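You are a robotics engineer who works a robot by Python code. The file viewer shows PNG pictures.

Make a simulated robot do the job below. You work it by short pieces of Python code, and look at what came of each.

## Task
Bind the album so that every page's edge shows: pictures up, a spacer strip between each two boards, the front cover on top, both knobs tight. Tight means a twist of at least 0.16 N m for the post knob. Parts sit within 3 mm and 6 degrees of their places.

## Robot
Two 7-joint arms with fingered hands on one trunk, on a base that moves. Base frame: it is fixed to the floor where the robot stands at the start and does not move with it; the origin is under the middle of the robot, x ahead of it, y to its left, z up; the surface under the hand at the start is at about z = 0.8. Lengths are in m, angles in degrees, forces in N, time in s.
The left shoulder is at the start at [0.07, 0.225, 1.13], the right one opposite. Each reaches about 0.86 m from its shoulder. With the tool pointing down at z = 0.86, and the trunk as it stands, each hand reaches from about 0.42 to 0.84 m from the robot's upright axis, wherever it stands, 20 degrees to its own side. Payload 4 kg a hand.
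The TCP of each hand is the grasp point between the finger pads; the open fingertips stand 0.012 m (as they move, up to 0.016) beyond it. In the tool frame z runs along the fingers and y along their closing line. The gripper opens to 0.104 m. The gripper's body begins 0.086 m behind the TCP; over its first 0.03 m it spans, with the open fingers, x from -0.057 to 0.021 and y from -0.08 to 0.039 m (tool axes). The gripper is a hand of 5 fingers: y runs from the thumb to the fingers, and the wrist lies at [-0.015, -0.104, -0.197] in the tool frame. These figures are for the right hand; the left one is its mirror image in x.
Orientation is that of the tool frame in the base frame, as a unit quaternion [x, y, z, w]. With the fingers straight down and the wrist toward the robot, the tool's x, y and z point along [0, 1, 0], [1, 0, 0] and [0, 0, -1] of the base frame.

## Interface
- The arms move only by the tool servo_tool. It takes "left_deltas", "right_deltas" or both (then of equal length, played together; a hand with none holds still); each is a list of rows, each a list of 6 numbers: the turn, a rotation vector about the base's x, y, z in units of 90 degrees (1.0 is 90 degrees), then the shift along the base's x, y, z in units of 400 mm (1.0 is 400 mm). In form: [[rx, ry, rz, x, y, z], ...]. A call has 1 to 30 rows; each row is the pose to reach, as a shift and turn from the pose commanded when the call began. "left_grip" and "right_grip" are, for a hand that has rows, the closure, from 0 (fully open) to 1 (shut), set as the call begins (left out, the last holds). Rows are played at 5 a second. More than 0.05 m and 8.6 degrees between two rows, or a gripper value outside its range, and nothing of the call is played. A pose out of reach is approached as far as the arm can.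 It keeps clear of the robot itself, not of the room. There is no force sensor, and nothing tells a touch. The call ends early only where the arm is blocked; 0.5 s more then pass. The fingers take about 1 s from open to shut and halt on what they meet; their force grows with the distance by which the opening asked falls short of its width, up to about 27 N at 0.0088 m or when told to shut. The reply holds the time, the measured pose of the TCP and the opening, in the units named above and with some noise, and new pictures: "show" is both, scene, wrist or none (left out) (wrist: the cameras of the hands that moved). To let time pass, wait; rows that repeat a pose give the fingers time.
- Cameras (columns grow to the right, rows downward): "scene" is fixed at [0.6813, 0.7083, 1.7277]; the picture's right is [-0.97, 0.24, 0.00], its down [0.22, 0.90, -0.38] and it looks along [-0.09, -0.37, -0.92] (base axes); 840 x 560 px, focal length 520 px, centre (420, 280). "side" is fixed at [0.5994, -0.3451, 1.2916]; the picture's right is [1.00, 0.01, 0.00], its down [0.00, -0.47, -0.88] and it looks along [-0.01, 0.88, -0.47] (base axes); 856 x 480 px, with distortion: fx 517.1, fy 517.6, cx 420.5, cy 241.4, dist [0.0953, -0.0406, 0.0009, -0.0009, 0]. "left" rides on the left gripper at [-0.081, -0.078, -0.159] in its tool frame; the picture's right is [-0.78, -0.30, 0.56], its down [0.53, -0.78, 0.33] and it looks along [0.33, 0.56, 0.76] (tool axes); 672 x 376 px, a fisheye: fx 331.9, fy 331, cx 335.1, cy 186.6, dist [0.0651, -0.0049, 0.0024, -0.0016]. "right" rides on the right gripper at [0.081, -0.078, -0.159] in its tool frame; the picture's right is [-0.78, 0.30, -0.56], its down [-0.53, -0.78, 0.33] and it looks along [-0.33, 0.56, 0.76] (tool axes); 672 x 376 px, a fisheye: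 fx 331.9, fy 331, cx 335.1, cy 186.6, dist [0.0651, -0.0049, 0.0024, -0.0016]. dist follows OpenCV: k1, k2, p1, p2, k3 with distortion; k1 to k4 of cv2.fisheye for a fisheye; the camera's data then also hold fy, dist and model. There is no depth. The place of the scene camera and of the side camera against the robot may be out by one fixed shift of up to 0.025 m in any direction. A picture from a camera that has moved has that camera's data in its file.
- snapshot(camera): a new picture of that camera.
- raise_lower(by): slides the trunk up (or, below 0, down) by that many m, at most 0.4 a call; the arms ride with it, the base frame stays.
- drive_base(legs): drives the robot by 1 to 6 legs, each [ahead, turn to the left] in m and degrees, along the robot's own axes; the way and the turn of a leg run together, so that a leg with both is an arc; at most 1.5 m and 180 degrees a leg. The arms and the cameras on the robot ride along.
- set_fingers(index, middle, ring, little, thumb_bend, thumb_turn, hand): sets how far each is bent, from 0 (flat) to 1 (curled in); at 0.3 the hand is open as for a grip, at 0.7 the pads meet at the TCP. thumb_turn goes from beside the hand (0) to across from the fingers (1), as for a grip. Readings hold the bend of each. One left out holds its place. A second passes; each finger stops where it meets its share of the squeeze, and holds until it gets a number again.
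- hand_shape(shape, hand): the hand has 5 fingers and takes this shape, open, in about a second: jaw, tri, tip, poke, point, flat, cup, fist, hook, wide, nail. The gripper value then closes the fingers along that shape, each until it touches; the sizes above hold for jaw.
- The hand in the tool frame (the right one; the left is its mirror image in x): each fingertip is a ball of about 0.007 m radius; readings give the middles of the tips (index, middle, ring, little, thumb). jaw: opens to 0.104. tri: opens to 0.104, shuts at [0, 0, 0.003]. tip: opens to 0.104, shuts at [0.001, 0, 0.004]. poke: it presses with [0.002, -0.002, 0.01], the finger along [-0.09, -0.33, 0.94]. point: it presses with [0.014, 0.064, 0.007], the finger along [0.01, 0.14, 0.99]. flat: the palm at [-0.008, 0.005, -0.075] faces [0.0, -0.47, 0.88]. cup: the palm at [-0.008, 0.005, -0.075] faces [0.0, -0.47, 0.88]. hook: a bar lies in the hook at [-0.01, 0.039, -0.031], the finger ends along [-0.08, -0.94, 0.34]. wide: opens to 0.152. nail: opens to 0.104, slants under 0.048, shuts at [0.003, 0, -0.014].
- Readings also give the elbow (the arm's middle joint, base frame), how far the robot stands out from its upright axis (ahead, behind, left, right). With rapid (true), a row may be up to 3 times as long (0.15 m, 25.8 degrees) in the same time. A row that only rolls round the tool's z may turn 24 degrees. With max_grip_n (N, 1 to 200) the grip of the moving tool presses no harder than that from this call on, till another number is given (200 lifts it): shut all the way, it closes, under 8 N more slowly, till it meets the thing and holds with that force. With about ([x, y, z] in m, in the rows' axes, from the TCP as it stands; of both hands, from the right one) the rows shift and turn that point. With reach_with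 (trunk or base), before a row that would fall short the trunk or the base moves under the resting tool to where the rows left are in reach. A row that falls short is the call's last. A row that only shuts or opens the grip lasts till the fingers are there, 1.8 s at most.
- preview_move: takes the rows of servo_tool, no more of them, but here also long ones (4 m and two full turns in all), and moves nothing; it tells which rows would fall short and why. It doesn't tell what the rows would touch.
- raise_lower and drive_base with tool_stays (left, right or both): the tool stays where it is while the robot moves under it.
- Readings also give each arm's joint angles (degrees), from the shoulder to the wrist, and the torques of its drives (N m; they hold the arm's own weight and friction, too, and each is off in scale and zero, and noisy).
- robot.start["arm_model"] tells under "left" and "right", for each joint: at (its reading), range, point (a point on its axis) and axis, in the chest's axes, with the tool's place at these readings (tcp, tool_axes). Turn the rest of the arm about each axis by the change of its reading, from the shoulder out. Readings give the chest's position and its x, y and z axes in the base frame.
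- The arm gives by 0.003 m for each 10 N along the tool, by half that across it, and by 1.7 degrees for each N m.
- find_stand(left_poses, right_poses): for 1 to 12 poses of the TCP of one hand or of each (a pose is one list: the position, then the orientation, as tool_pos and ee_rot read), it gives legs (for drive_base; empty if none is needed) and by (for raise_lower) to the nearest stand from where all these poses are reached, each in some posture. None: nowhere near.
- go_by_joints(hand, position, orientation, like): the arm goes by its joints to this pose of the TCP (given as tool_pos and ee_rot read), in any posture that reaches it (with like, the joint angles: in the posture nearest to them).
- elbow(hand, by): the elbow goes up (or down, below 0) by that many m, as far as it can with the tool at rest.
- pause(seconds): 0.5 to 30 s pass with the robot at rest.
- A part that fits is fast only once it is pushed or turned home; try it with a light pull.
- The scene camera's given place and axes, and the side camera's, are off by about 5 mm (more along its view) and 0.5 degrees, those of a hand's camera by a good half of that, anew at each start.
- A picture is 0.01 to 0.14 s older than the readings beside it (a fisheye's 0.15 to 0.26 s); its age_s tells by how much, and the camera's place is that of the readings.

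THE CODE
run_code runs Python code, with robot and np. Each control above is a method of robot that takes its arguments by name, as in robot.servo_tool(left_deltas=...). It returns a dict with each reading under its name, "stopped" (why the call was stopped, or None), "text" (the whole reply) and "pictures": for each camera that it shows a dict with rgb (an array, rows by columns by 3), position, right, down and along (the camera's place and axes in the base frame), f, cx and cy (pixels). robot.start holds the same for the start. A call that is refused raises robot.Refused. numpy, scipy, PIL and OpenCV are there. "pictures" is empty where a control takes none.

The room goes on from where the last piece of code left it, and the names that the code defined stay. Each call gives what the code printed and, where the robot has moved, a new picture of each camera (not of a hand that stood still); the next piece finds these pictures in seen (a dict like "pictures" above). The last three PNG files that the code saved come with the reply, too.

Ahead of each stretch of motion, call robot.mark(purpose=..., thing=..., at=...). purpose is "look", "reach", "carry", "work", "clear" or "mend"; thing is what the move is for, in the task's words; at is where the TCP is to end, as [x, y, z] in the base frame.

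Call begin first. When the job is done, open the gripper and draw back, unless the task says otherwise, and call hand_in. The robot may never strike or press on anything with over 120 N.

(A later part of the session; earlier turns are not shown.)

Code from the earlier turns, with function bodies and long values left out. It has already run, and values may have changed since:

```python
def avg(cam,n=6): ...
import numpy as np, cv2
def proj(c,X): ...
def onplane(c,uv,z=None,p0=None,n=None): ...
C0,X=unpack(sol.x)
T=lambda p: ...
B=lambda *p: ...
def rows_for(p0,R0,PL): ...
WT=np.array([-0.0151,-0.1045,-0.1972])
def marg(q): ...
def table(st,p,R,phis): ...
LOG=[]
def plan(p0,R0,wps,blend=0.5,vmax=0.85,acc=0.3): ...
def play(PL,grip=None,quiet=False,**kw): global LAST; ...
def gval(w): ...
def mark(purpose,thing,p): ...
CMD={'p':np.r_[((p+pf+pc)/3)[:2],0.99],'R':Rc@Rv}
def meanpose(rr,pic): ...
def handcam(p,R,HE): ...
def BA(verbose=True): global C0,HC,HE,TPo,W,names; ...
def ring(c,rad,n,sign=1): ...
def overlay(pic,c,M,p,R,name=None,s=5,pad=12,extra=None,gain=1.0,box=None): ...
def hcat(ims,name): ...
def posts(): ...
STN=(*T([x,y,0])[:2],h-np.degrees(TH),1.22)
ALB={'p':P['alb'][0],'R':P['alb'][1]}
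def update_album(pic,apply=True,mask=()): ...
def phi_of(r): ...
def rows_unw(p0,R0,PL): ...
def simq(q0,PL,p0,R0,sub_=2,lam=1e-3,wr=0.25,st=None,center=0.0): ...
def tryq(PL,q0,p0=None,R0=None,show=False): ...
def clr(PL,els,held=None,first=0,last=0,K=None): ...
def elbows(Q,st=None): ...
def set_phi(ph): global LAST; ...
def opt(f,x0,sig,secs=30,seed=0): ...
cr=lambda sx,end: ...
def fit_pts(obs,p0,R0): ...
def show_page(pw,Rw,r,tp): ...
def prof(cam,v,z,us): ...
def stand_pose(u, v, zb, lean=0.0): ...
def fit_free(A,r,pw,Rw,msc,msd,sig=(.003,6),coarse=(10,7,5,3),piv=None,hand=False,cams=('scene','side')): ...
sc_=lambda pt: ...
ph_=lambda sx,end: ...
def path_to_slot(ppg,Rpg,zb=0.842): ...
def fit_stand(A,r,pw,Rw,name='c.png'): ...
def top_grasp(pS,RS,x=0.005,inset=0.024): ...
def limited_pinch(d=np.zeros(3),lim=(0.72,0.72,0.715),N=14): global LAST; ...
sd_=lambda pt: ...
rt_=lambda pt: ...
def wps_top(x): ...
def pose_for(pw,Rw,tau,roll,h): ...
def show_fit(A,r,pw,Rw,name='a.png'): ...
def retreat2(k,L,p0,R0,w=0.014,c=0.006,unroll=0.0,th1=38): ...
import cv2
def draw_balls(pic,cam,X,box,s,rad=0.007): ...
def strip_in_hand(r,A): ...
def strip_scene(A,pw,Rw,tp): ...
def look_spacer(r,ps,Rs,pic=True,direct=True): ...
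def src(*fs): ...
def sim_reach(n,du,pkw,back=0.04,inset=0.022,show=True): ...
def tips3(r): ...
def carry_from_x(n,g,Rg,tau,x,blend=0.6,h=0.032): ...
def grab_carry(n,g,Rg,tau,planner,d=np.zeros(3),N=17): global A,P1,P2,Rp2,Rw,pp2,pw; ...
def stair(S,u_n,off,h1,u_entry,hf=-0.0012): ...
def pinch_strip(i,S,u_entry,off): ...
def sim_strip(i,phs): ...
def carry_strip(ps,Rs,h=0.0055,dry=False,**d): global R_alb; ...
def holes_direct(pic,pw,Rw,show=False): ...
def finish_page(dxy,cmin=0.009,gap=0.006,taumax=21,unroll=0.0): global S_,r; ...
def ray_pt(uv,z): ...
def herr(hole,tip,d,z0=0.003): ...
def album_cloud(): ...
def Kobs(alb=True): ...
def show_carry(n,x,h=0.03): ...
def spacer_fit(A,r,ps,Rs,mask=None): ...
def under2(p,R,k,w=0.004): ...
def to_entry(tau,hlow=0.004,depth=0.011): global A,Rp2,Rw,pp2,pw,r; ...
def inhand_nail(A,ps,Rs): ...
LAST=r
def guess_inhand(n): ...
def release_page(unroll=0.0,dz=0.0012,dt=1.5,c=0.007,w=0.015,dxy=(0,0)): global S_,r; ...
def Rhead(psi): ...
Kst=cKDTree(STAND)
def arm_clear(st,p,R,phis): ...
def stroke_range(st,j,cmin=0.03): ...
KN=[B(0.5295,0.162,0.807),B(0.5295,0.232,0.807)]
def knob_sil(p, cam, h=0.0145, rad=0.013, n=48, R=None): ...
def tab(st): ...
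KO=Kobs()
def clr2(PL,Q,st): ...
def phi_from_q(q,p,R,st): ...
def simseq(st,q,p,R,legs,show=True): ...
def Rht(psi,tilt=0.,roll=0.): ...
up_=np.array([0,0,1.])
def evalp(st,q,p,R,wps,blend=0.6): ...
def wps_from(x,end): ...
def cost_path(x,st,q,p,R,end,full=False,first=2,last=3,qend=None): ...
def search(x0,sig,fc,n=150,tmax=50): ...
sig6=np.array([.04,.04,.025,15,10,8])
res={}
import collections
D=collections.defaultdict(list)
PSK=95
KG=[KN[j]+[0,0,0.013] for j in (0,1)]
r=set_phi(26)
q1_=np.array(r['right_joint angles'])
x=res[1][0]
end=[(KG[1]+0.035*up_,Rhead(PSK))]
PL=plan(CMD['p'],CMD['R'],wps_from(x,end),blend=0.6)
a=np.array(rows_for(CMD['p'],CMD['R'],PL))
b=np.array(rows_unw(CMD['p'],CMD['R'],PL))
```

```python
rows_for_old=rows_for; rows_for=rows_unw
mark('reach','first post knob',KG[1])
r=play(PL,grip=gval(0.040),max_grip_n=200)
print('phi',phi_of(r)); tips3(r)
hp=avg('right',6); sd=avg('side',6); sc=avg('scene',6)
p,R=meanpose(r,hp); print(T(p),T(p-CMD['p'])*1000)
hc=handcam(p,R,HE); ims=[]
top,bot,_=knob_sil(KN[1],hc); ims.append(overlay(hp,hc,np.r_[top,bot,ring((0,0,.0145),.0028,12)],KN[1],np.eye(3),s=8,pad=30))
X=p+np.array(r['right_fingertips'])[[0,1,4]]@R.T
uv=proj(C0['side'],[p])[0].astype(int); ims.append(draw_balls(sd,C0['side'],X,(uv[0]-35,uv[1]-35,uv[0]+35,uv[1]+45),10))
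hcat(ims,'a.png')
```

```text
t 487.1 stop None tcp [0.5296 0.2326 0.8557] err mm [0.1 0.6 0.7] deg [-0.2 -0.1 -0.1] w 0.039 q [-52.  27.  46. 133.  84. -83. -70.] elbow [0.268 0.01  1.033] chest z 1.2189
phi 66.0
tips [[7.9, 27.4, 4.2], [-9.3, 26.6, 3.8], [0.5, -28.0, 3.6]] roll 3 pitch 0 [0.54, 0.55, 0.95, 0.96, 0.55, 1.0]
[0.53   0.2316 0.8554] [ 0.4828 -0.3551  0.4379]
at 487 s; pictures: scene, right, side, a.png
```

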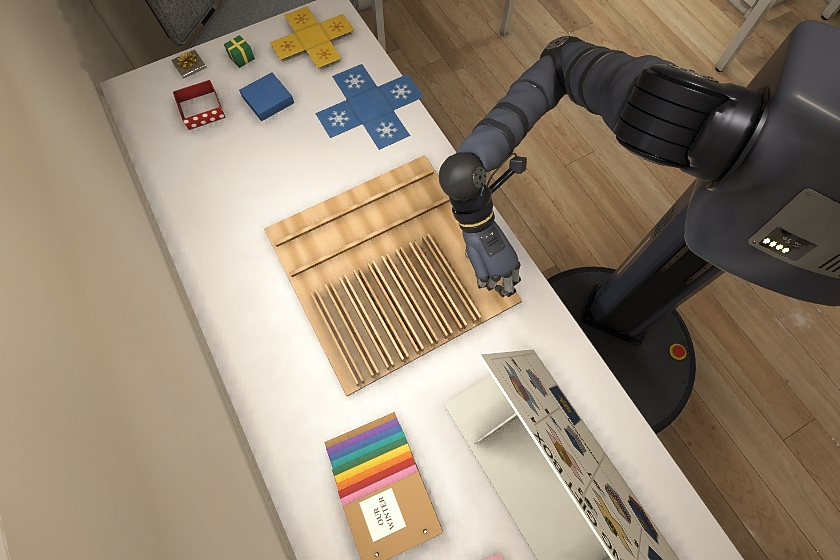

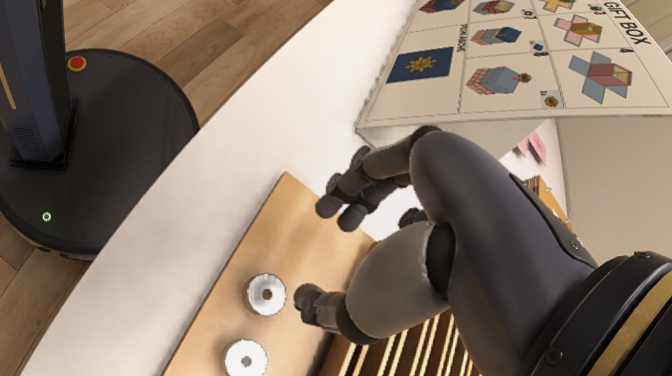

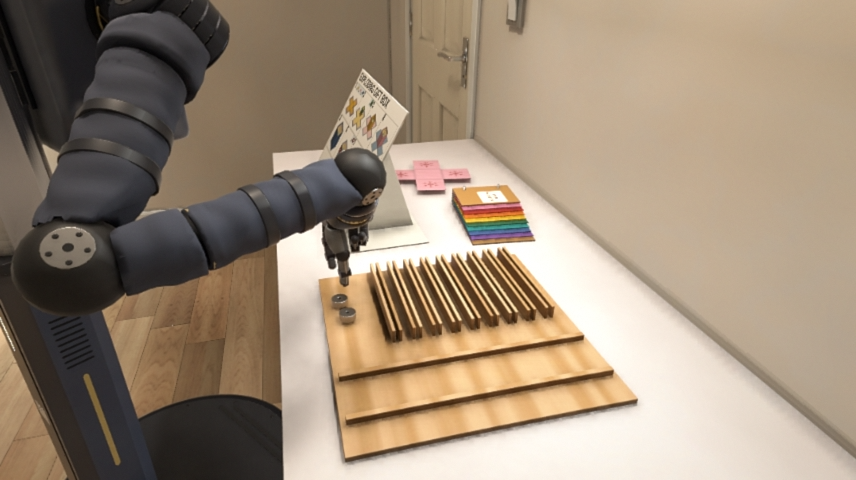

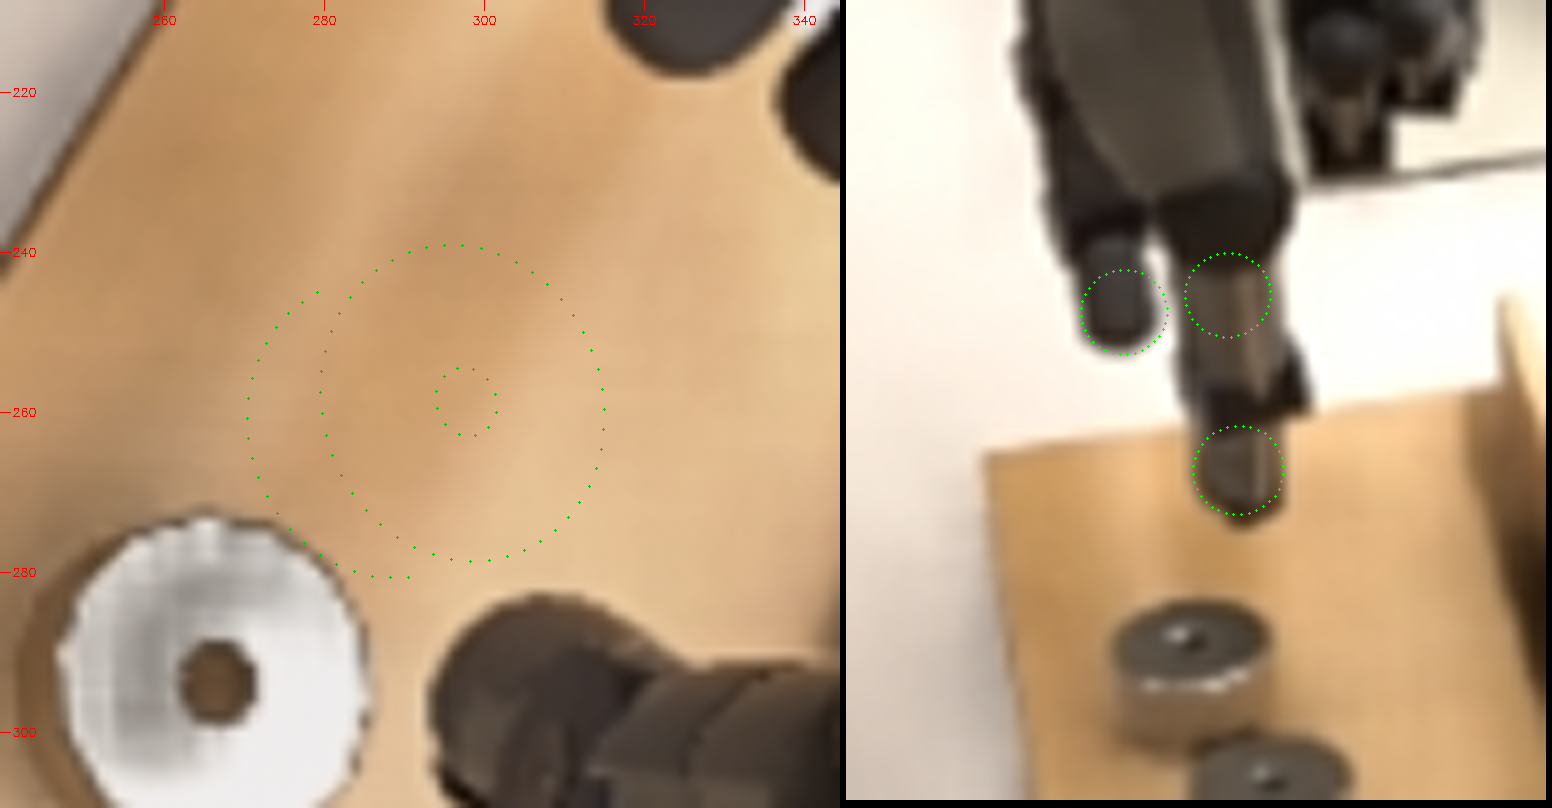

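```python
Q,e=simq(q1_,PL,LOG[-2][0],LOG[-2][1],lam=0.02); dq=np.abs(np.diff(np.r_[[q1_],Q],axis=0))*5
print('deg/s max per joint',np.round(dq.max(0)),'at rows',dq.argmax(0)); print(np.round([T(a) for a,_ in PL[-10:]],3).tolist()); print(np.round(dq[-12:]).astype(int).tolist())
h1=onplane(hc,np.array([[266.7,293.9]]),z=0.821)[0]; print('K1 from hand cam hole',T(h1))
def fit_knob(p0,hp,sd,tool,show=None,mask=()):
    top,bot,cs=knob_sil(p0,handcam(*tool,HE),h=0.0135,rad=0.0125); tops,bots,cs2=knob_sil(p0,C0['side'],h=0.0135,rad=0.0125)
    ims=[overlay(hp,handcam(*tool,HE),np.r_[top,bot,ring((0,0,.014),.003,16)],p0,np.eye(3),s=10,pad=10),overlay(sd,C0['side'],np.r_[tops,bots,ring((0,0,.014),.003,12)],p0,np.eye(3),s=16,pad=8)]
    return ims
k1=np.r_[h1[:2],0.807]
hcat(fit_knob(k1,hp,sd,(p,R))+fit_knob(KN[0],hp,sd,(p,R)),'a.png')
```

```text
deg/s max per joint [50. 17. 36. 39. 16. 12. 49.] at rows [17 20 17 17 14  8 26]
[[0.686, 0.29, 0.937], [0.665, 0.282, 0.926], [0.645, 0.274, 0.915], [0.624, 0.267, 0.904], [0.603, 0.259, 0.894], [0.582, 0.251, 0.883], [0.562, 0.244, 0.872], [0.544, 0.237, 0.862], [0.533, 0.233, 0.857], [0.53, 0.232, 0.855]]
[[45, 9, 36, 38, 2, 9, 22], [34, 16, 28, 27, 1, 5, 35], [24, 17, 17, 14, 7, 1, 44], [20, 16, 13, 10, 9, 2, 46], [19, 16, 10, 8, 9, 2, 47], [18, 15, 8, 7, 9, 1, 48], [18, 15, 6, 6, 8, 0, 48], [17, 14, 4, 5, 7, 0, 49], [17, 13, 2, 4, 6, 1, 49], [14, 11, 0, 3, 3, 1, 42], [9, 6, 1, 1, 1, 0, 25], [3, 2, 0, 0, 0, 0, 8]]
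K1 from hand cam hole [0.5219 0.2014 0.821 ]
at 487 s; pictures: none, as the robot has not moved
```

View /workdir/runs/start0/a.png

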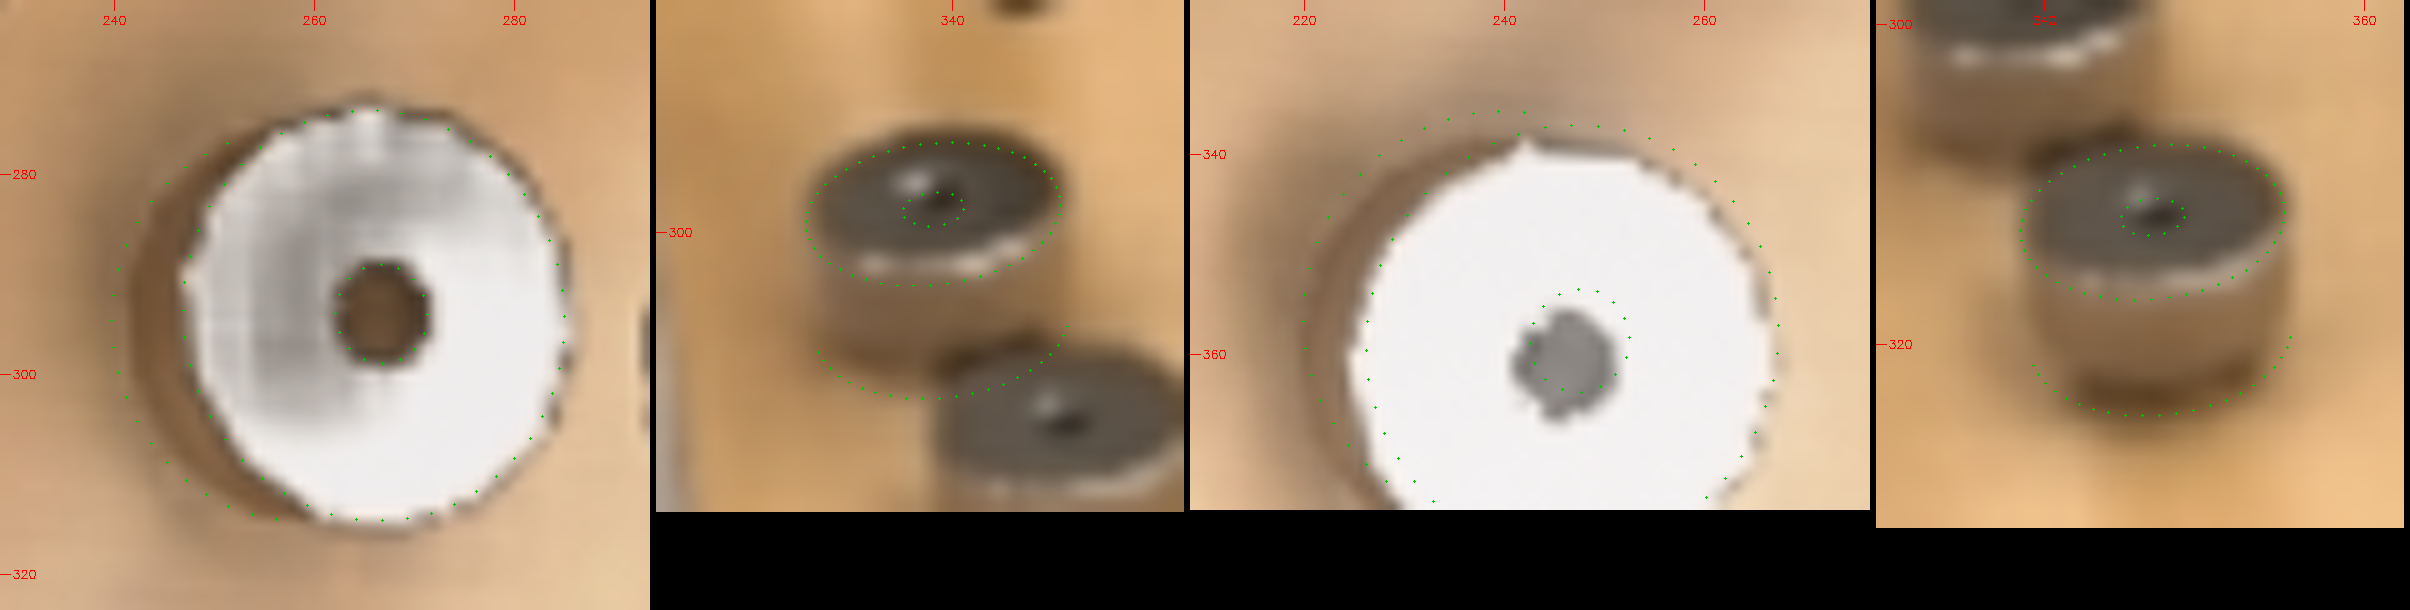

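```python
hp=avg('right',16); sd=avg('side',24)
def z_(pic,box,s,g=1.0,interp=cv2.INTER_LANCZOS4):
    x0,y0,x1,y1=box; im=cv2.resize(pic['rgbf'][y0:y1,x0:x1],None,fx=s,fy=s,interpolation=interp); return np.clip(255*(np.clip(im,0,255)/255)**(1/g),0,255).astype(np.uint8)
hcat([z_(hp,(210,262,300,376),8),z_(sd,(322,284,366,332),19,1.3)],'a.png')
print(np.round(hp['rgbf'][288:301,266,:]).astype(int).tolist()); print(np.round(hp['rgbf'][355:368,246,:]).astype(int).tolist())
import os; print(sorted(os.listdir('.'))[:10], len(os.listdir('.')))
```

```text
[[185, 177, 169], [97, 84, 72], [88, 68, 51], [97, 74, 52], [103, 78, 55], [102, 77, 53], [103, 77, 54], [106, 80, 56], [108, 82, 58], [107, 82, 61], [93, 74, 57], [140, 128, 116], [217, 209, 202]]
[[232, 227, 224], [156, 150, 144], [147, 141, 135], [147, 142, 136], [145, 140, 134], [144, 139, 134], [146, 141, 136], [148, 142, 138], [149, 144, 139], [149, 144, 139], [143, 138, 133], [168, 162, 158], [221, 216, 214]]
['.link', '.mark', '.new', '.shown', 'a.png', 'alb.py', 'b.png', 'c.png', 'chk.py', 'd.png'] 31
at 487 s; pictures: a.png
```

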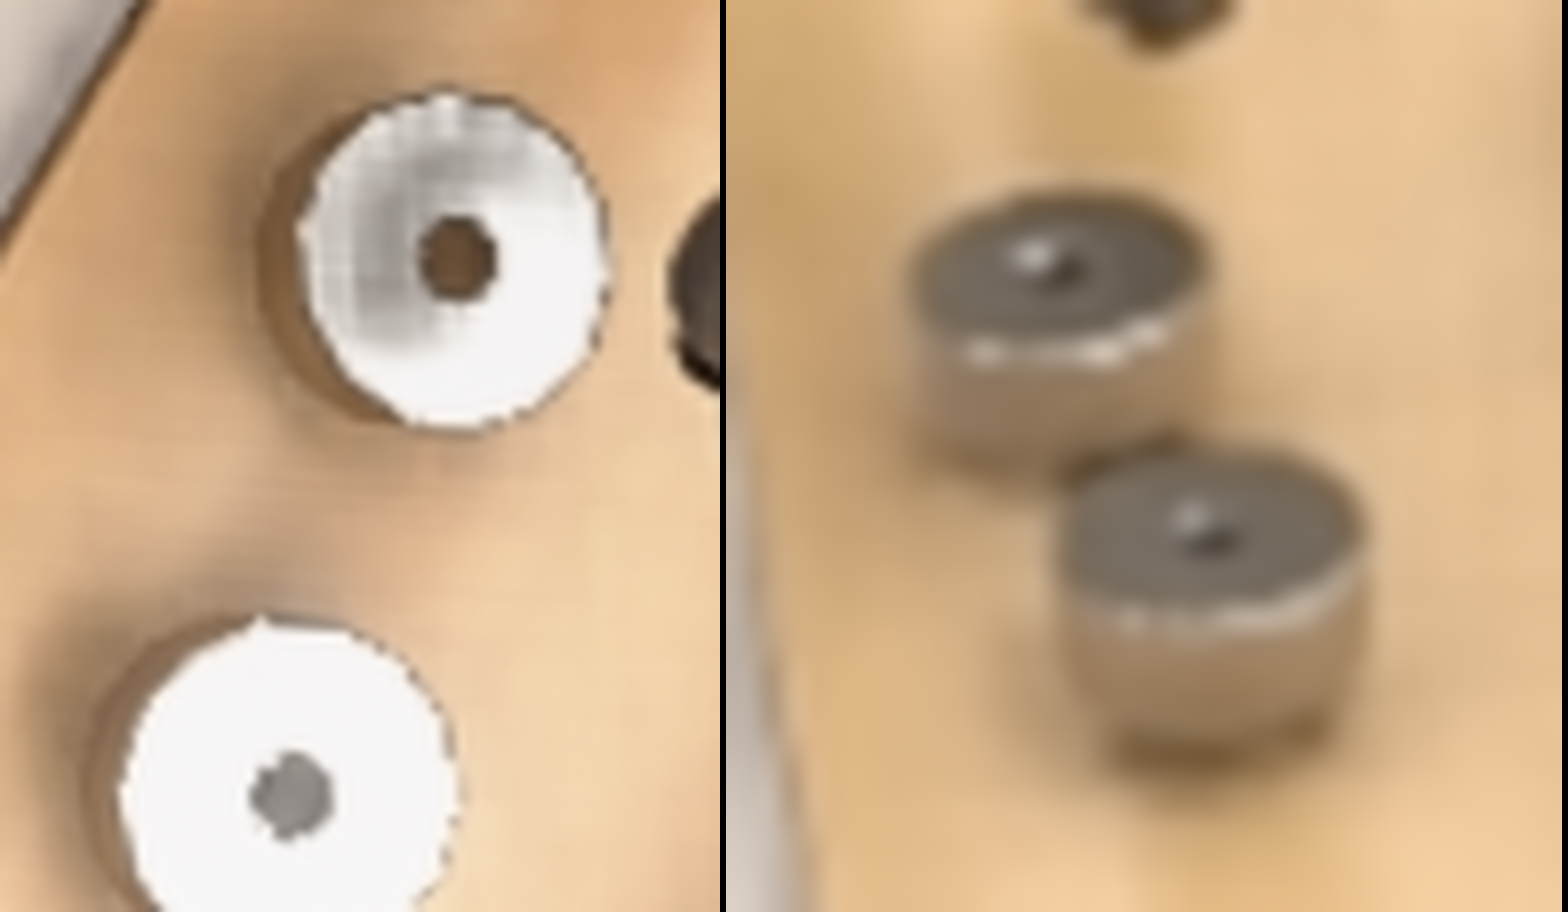

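View /workdir/runs/start0/a.png

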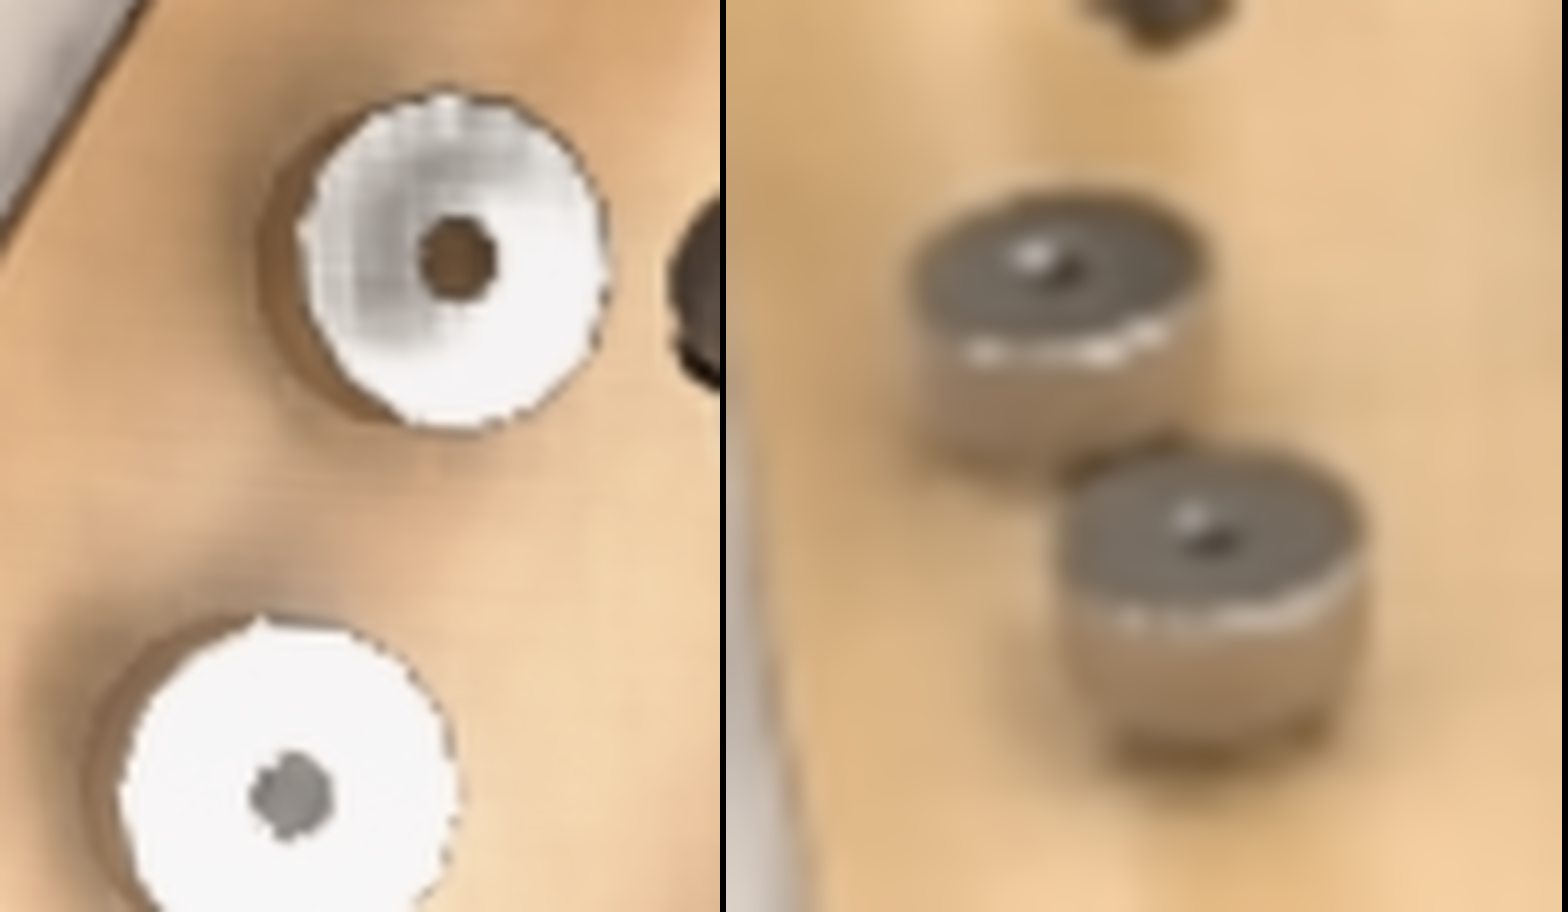

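```python
KN[1]=B(0.5222,0.2019,0.807); KG[1]=KN[1]+[0,0,0.0128]
PSK=60
wps=[(KG[1]+0.024*up_,Rhead(PSK+4),0.7),(KG[1],Rhead(PSK),0.15)]
PL=plan(CMD['p'],CMD['R'],wps,blend=0.25)
qn=np.array(LAST['right_joint angles'])
for Q,e in tryq(PL,qn): print(np.round(Q[-1]),marg(Q).min(),e)
tp=np.array([[.0085,.0245,.004],[-.009,.0245,.004],[0,-.025,.003]])
def gap(pp,RR,kc):
    X=pp+tp@RR.T-kc; dr=np.maximum(np.hypot(X[:,0],X[:,1])-0.013,0); dz=np.maximum(X[:,2]-0.014,0); return np.hypot(dr,dz).min()-0.0075
print(len(PL),[(round(gap(a,b,KN[0])*1000),round(gap(a,b,KN[1])*1000)) for a,b in PL])
mark('reach','first post knob',KG[1])
r=play(PL+[PL[-1]]*2,grip=gval(0.036)); tips3(r)
hp=avg('right',6); p,R=meanpose(r,hp); print(T(p),np.round(T(p-CMD['p'])*1000,1))
sd=avg('side',6)
X=p+np.array(r['right_fingertips'])[[0,1,4]]@R.T; uv=proj(C0['side'],[p])[0].astype(int)
hc=handcam(p,R,HE); top,bot,_=knob_sil(KN[1],hc,h=0.0135,rad=0.0125)
hcat([overlay(hp,hc,np.r_[top,bot,ring((0,0,.014),.003,16)],KN[1],np.eye(3),s=7,pad=35),draw_balls(sd,C0['side'],X,(uv[0]-28,uv[1]-28,uv[0]+28,uv[1]+28),14)],'a.png')
```

```text
[-55.   7.  49. 133.  72. -70. -57.] 8.780105806088017 1.146003756520667e-07
[-55.   7.  49. 133.  72. -70. -57.] 8.780152409679715 7.967615049732522e-06
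[-57.   9.  47. 133.  72. -67. -56.] 8.620064601259124 3.208217178030969e-06
11 [(36, 23), (33, 22), (28, 20), (24, 18), (20, 16), (17, 15), (14, 13), (11, 10), (8, 6), (6, 4), (6, 4)]
t 489.8 stop None tcp [0.5218 0.202  0.8191] err mm [-0.4  0.1 -0.7] deg [-0.  -0.1  0.1] w 0.0368 q [-53.   5.  50. 134.  71. -72. -58.] elbow [0.173 0.084 1.012] chest z 1.2178
tips [[8.9, 24.8, 3.8], [-8.8, 25.3, 4.0], [0.1, -25.5, 3.0]] roll -2 pitch 1 [0.56, 0.56, 0.95, 0.96, 0.55, 1.0]
[0.5217 0.2014 0.8196] [-0.5 -0.5 -0.2]
at 490 s; pictures: scene, right, side, a.png
```

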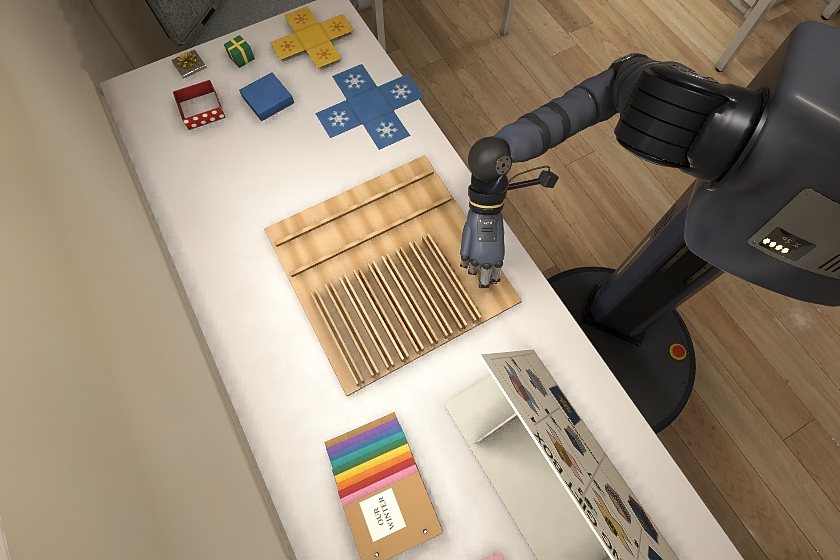

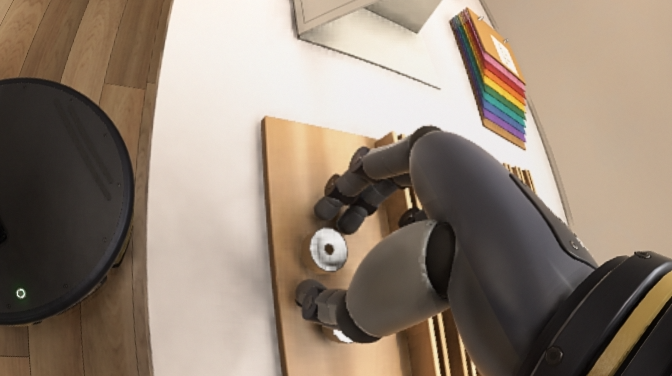

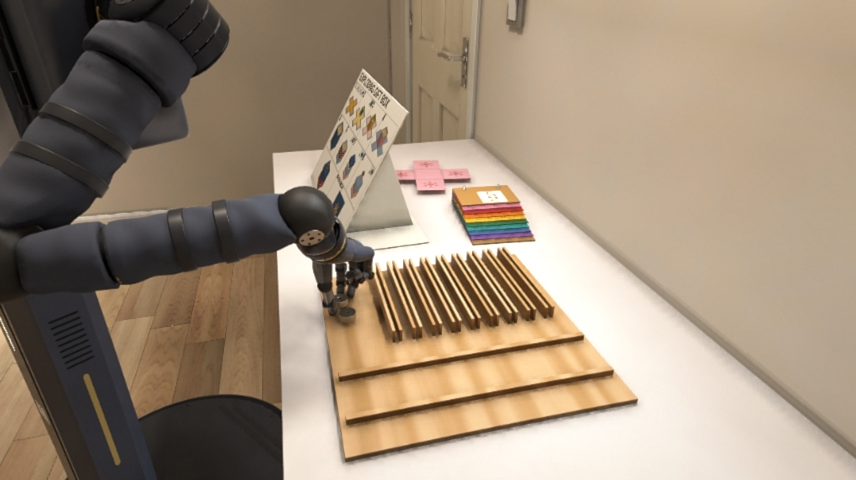

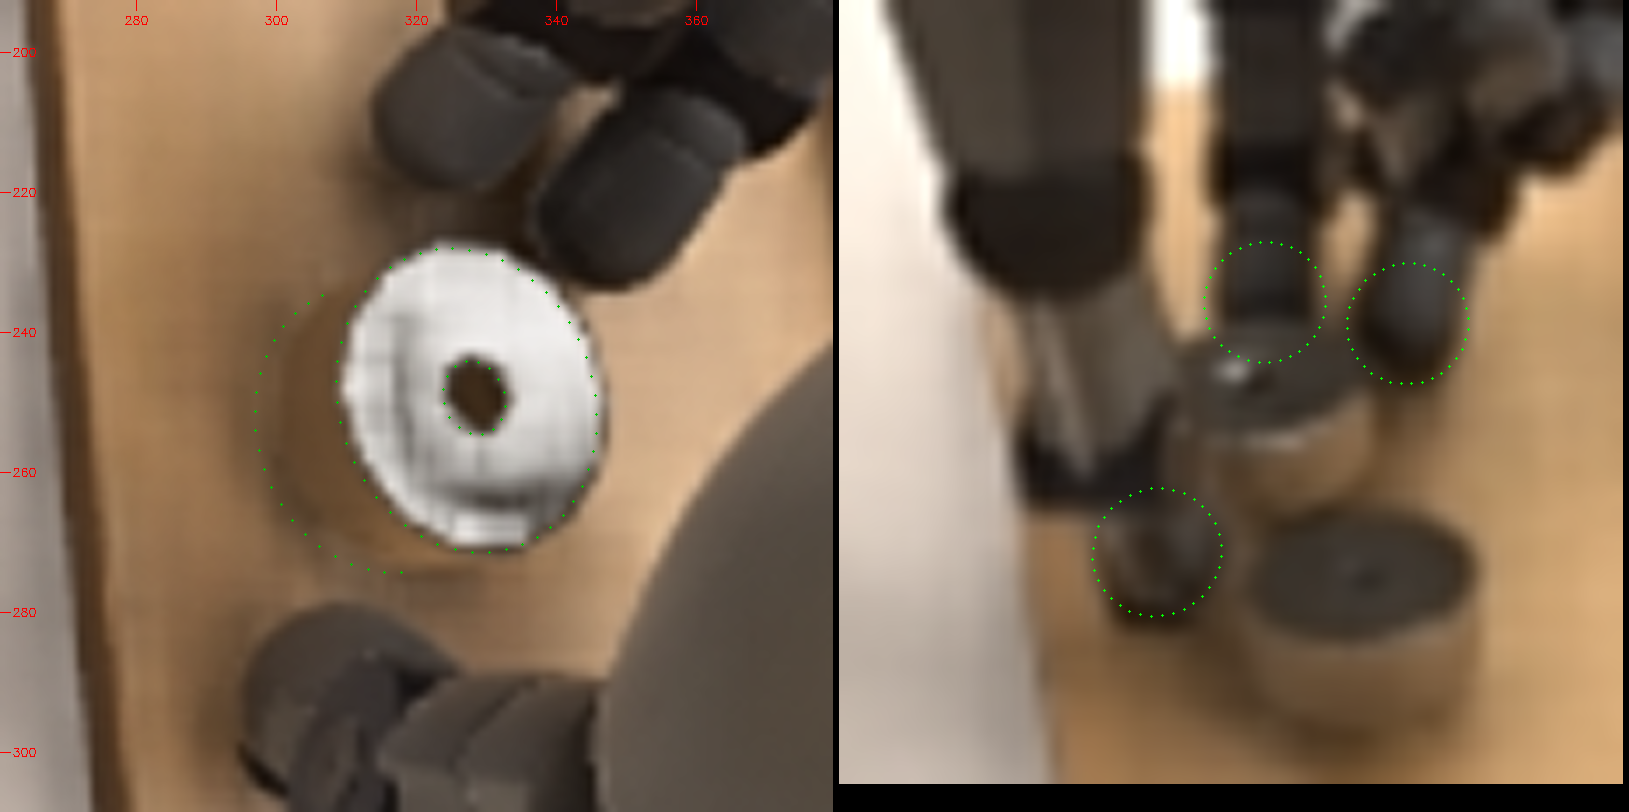

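```python
mark('reach','first post knob',KG[1])
r=play([(CMD['p'],CMD['R'])],grip=1.0,max_grip_n=200); tips3(r); print(r['right_joint torques'])
hp=avg('right',6); p,R=meanpose(r,hp); sd=avg('side',6)
X=p+np.array(r['right_fingertips'])[[0,1,4]]@R.T; uv=proj(C0['side'],[p])[0].astype(int)
hc=handcam(p,R,HE); top,bot,_=knob_sil(KN[1],hc,h=0.0135,rad=0.0125)
hcat([overlay(hp,hc,np.r_[top,bot,ring((0,0,.014),.003,16)],KN[1],np.eye(3),s=7,pad=35),draw_balls(sd,C0['side'],X,(uv[0]-28,uv[1]-28,uv[0]+28,uv[1]+28),14)],'a.png')
sc=avg('scene',8); update_album(sc,apply=False); print(T(ALB['p']))
```

```text
t 491.1 stop None tcp [0.5218 0.202  0.8193] err mm [-0.4  0.1 -0.5] deg [-0.1 -0.2  0.1] w 0.0197 q [-53.   5.  50. 134.  71. -72. -58.] elbow [0.173 0.084 1.012] chest z 1.2178
tips [[8.5, 13.8, 3.7], [-8.6, 15.2, 2.4], [0.6, -17.8, 1.9]] roll -5 pitch 2 [0.64, 0.65, 0.96, 0.97, 0.61, 1.0]
[-4.59, 3.09, 4.11, 5.1, 0.6, 0.23, -0.01]
blobs [0.888  0.5393 0.8476] -5.91 gap 0.08 | with edge [0.8879 0.539  0.8028] -5.96 [(46, 46, 0.08, 0.28)]
[0.8879 0.5391 0.8028]
at 491 s; pictures: scene, right, side, a.png
```

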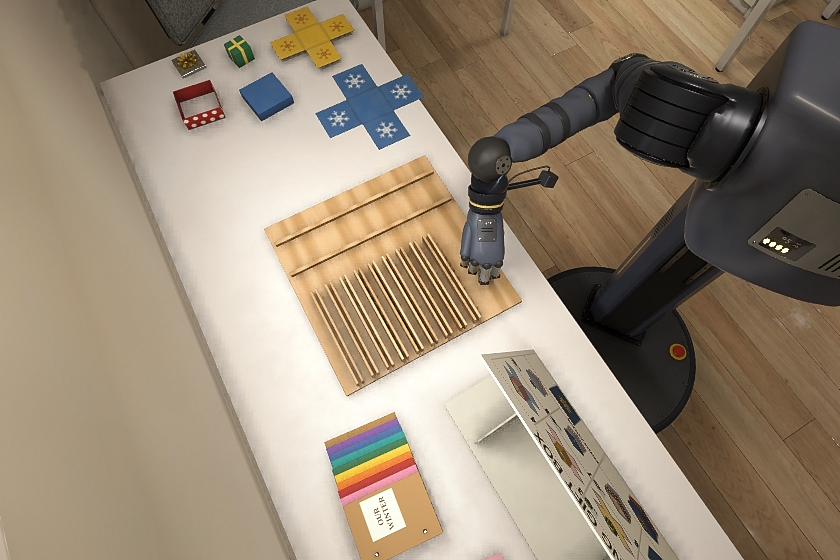

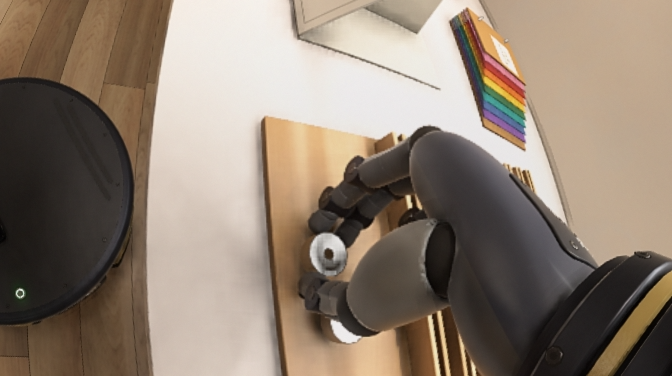

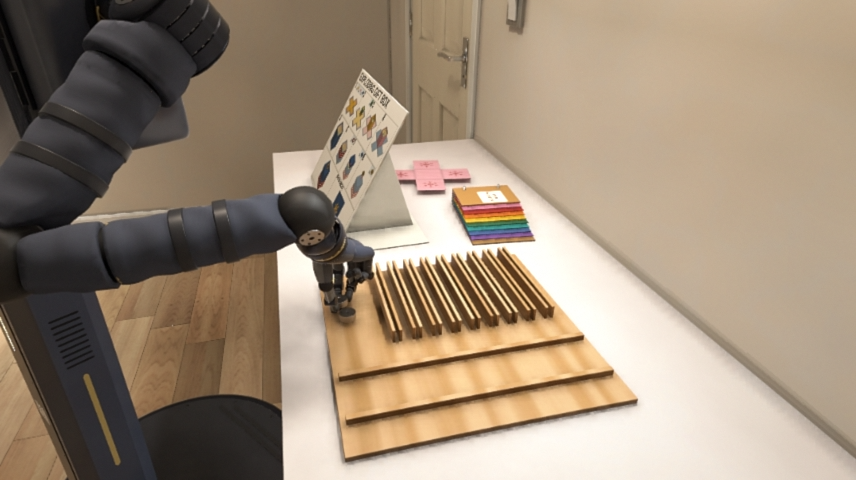

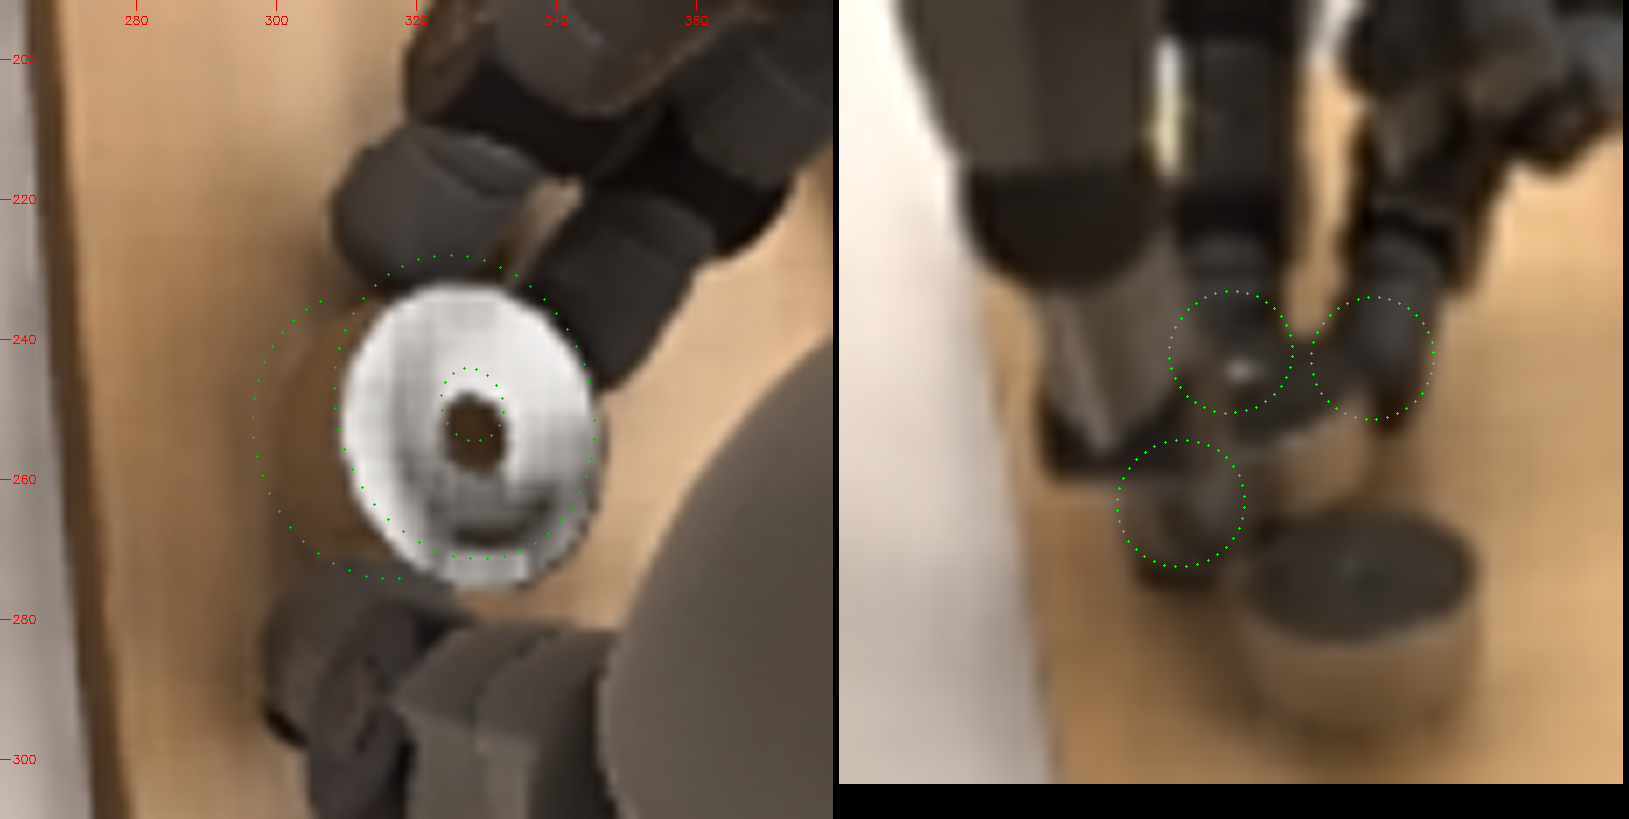

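```python
qn=np.array(LAST['right_joint angles']); DZ=0.07
P1=np.r_[posts()[1][:2],0.8489+0.013+0.028+DZ]; PS1=95
def carry_cost(x,full=False):
    x=x.reshape(-1,6); wps=[(CMD['p']+0.035*up_,CMD['R'],0.5)]+[(B(*w[:3]),Rht(w[3],w[4],w[5])) for w in x]+[(P1,Rhead(PS1))]
    PL,Q,e=evalp(STN,qn,CMD['p'],CMD['R'],wps,blend=0.5); P=np.array([T(a) for a,_ in PL]); L=np.linalg.norm(np.diff(P,axis=0),axis=1).sum()
    ph=phi_from_q(Q[-1],*PL[-1],STN)
    c=len(PL)*0.5+L*20+max(0,Q[:,1].max()-66)*1.0+max(0,9-marg(Q).min())*2+e*500+max(0,72-ph)*0.5+0.05*np.abs(x[:,4:]).sum()
    cc=clr(PL,elbows(Q),first=5,K=KO)
    for k_,v in cc.items(): c+=max(0,0.035-v[0])*1000
    return (c,PL,Q,cc,L,ph) if full else c
x,c=search([0.62,0.22,0.89,70,0,0, 0.82,0.33,0.93,85,0,0],np.tile(sig6,2),carry_cost,n=300,tmax=70)
c,PLc,Q,cc,L,ph=carry_cost(x,True); print(round(c,1),np.round(x.reshape(-1,6),2).tolist(),len(PLc),round(L,2),np.round(Q[-1]),marg(Q).min(),Q[:,1].max(),ph,{k_:v for k_,v in cc.items() if v[0]<0.06})
c0=carry_cost(np.array([0.62,0.22,0.89,70,0,0, 0.82,0.33,0.93,85,0,0]),True); print(c0[0],c0[5],c0[2][:,1].max(),{k_:v for k_,v in c0[3].items() if v[0]<0.06})
```

```text
36.8 [[0.6, 0.15, 0.86, 76.66, -2.89, 2.18], [0.79, 0.38, 0.97, 65.99, -0.35, 10.17]] 18 0.62 [ 69.  30. -33.  34.  75. -83. -68.] 9.023442326282549 65.68956404894675 43.0 {'hand-rack': (0.051, 5), 'arm-stand': (0.051, 17)}
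40.10608059453557 38.0 59.49817668842561 {'arm-stand': (0.046, 16)}
at 491 s; pictures: none, as the robot has not moved
```

```python
def sim_stroke(st,j,ps0,ps1,ph0,z=0.857):
    p=np.r_[posts()[j][:2],z]; t=table(st,p,Rhead(ps0),np.array([float(ph0)]))
    if t is None: return None
    q=t[0][0]; ps=np.arange(ps0,ps1-1,-5.); PL=[(p,Rhead(a)) for a in ps]; Q,e=simq(q,PL,p,Rhead(ps0),lam=0.02,st=st); els=elbows(Q,st); out=[]
    for a,(pp,RR),el,qq in zip(ps,PL,els,Q):
        w=T(pp+RR@WT); A_=np.c_[np.linspace(el,w,14),np.linspace(.052,.042,14)]; out.append((int(a),int(1000*(Kst.query(A_[:,:3])[0]-A_[:,3]).min())))
    return out[::3],np.round(Q[0]).astype(int).tolist(),np.round(Q[-1]).astype(int).tolist(),phi_from_q(Q[-1],*PL[-1],st)
for z in (1.15,1.11):
  st=(STN[0],STN[1],STN[2],z)
  for j,ps0,ps1 in ((1,95,-10),(0,130,25)):
    for ph0 in (38,70,100): print(z,j,ph0,sim_stroke(st,j,ps0,ps1,ph0))
```

```text
1.15 1 38 ([(95, 18), (80, 44), (65, 51), (50, 47), (35, 36), (20, 22), (5, 8), (-10, -6)], [67, 27, -29, 31, 72, -81, -71], [52, 25, -32, 69, 9, -89, 59], np.float64(40.0))
1.15 1 70 ([(95, 35), (80, 62), (65, 68), (50, 61), (35, 48), (20, 33), (5, 20), (-10, 6)], [74, 33, -64, 31, 103, -72, -70], [73, 38, -78, 69, 40, -79, 80], np.float64(81.0))
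1.15 1 100 ([(95, 45), (80, 72), (65, 76), (50, 71), (35, 63), (20, 57), (5, 54), (-10, 51)], [83, 34, -98, 31, 133, -65, -75], [107, 25, -147, 69, 82, -49, 98], np.float64(139.0))
1.15 0 38 ([(130, 6), (115, 30), (100, 43), (85, 45), (70, 38), (55, 24), (40, 8), (25, -6)], [64, 25, -30, 40, 75, -100, -92], [37, 28, -22, 93, 21, -85, 29], np.float64(36.0))
1.15 0 70 ([(130, 25), (115, 49), (100, 61), (85, 60), (70, 49), (55, 34), (40, 16), (25, 0)], [72, 32, -64, 40, 105, -89, -92], [64, 49, -70, 93, 44, -68, 56], np.float64(78.0))
1.15 0 100 ([(130, 37), (115, 60), (100, 70), (85, 67), (70, 56), (55, 43), (40, 29), (25, 19)], [84, 34, -99, 40, 134, -80, -97], [107, 43, -133, 93, 59, -43, 80], np.float64(122.0))
1.11 1 38 ([(95, 29), (80, 53), (65, 60), (50, 56), (35, 45), (20, 32), (5, 20), (-10, 6)], [69, 29, -30, 35, 72, -85, -67], [56, 26, -34, 71, 12, -93, 59], np.float64(42.0))
1.11 1 70 ([(95, 44), (80, 68), (65, 72), (50, 64), (35, 51), (20, 36), (5, 23), (-10, 10)], [77, 35, -65, 35, 103, -75, -66], [78, 39, -79, 71, 44, -82, 79], np.float64(82.0))
1.11 1 100 ([(95, 49), (80, 72), (65, 75), (50, 67), (35, 57), (20, 48), (5, 44), (-10, 42)], [88, 36, -100, 35, 133, -67, -71], [112, 27, -145, 71, 83, -53, 95], np.float64(137.0))
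1.11 0 38 ([(130, 18), (115, 41), (100, 52), (85, 54), (70, 46), (55, 33), (40, 18), (25, 4)], [66, 26, -30, 43, 77, -103, -88], [42, 31, -24, 94, 25, -89, 31], np.float64(39.0))
1.11 0 70 ([(130, 33), (115, 56), (100, 66), (85, 63), (70, 52), (55, 37), (40, 19), (25, 3)], [76, 34, -65, 43, 106, -92, -88], [70, 51, -72, 94, 48, -71, 56], np.float64(80.0))
1.11 0 100 ([(130, 38), (115, 60), (100, 69), (85, 66), (70, 54), (55, 39), (40, 24), (25, 15)], [88, 35, -100, 43, 135, -82, -94], [114, 43, -135, 94, 65, -44, 77], np.float64(122.0))
at 491 s; pictures: none, as the robot has not moved
```

```python
DZ=0.06; P1=np.r_[posts()[1][:2],0.8489+0.013+0.028+DZ]; PS1=88
wps=[(CMD['p']+0.035*up_,CMD['R'],0.5),(B(0.62,0.21,0.885),Rhead(68)),(B(0.82,0.35,0.935),Rhead(80)),(P1,Rhead(PS1))]
PL=plan(CMD['p'],CMD['R'],wps,blend=0.5)
for Q,e in tryq(PL,qn): print(len(PL),np.round(Q[-1]),marg(Q).min(),Q[:,1].max(),e,{k_:v for k_,v in clr(PL,elbows(Q),first=4,K=KO).items() if v[0]<0.06})
pv=robot.preview_move(right_deltas=rows_for(CMD['p'],CMD['R'],PL))['text'].split('\n')[0]; print(pv)
assert 'every row' in pv
mark('carry','first post knob',np.r_[posts()[1][:2],0.858])
r=play(PL); tips3(r); print('phi',phi_of(r))
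```

```text
17 [ 63.  30. -25.  42.  68. -82. -59.] 7.749992708107158 57.45643236217955 6.307365719643588e-06 {'hand-rack': (0.048, 4), 'arm-stand': (0.042, 16)}
17 [ 63.  30. -25.  42.  68. -82. -59.] 7.7499698016575564 57.34706767221247 0.00013896932659776846 {'hand-rack': (0.048, 4), 'arm-stand': (0.041, 16)}
17 [ 64.  30. -27.  42.  69. -81. -59.] 7.749868113715479 59.71318257018115 7.911420767440384e-05 {'hand-rack': (0.048, 4), 'arm-stand': (0.044, 16)}
every row is in reach
t 495.0 stop None tcp [0.926  0.5363 0.9495] err mm [-1.7  1.3 -0.4] deg [-0.2  0.3  0. ] w 0.0143 q [ 63.  29. -24.  42.  67. -82. -59.] elbow [0.66  0.296 1.104] chest z 1.2197
tips [[9.9, 11.0, 3.5], [-8.1, 16.0, 3.4], [0.8, -14.9, 1.9]] roll -16 pitch 3 [0.68, 0.65, 1.0, 1.0, 0.62, 1.0]
phi 34.0
at 495 s; pictures: scene, right, side
```

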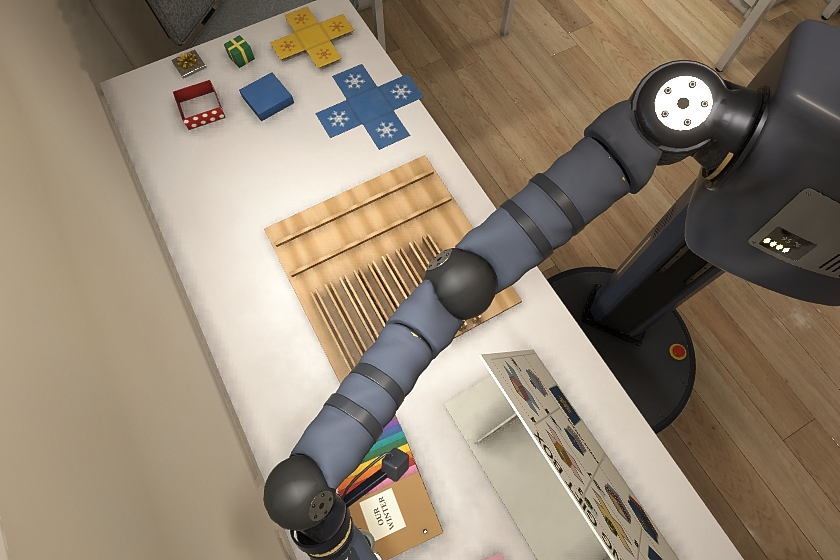

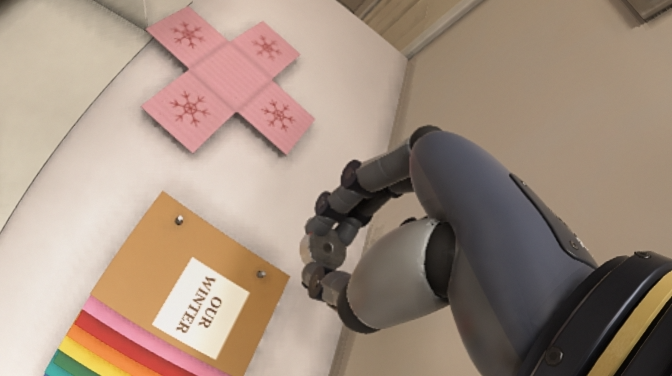

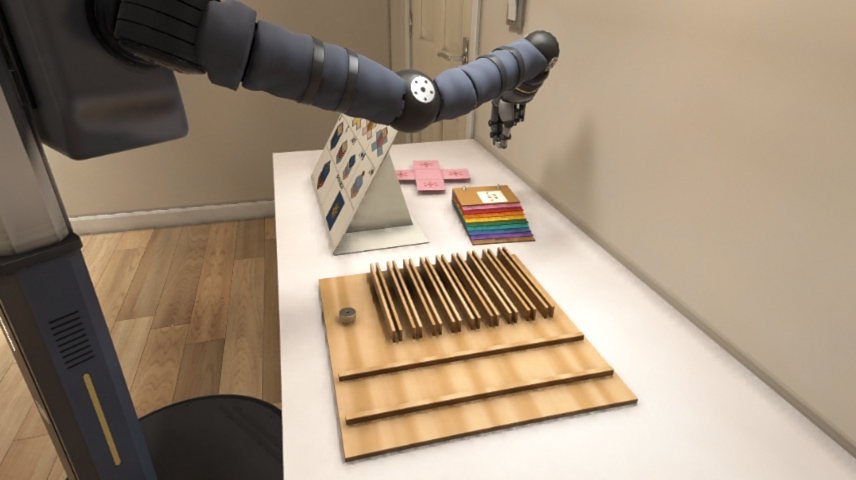

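```python
hp=avg('right',6); p,R=meanpose(r,hp); hc=handcam(p,R,HE)
X=p+np.array(r['right_fingertips'])[[0,1,4]]@R.T
k0=p+R@np.array([0,-0.001,0.0128]); top,bot,_=knob_sil(k0,hc,h=0.0135,rad=0.0125)
a=overlay(hp,hc,np.r_[top,bot,ring((0,0,.014),.003,16)],k0,np.eye(3),s=9,box=(280,200,370,305),gain=1.6)
sd=avg('side',8); uv=proj(C0['side'],[p])[0].astype(int)
hcat([a,z_(hp,(280,200,370,305),9,1.7),z_(sd,(uv[0]-20,uv[1]-25,uv[0]+20,uv[1]+15),16,1.5)],'a.png')
```

```text
at 495 s; pictures: none, as the robot has not moved
```

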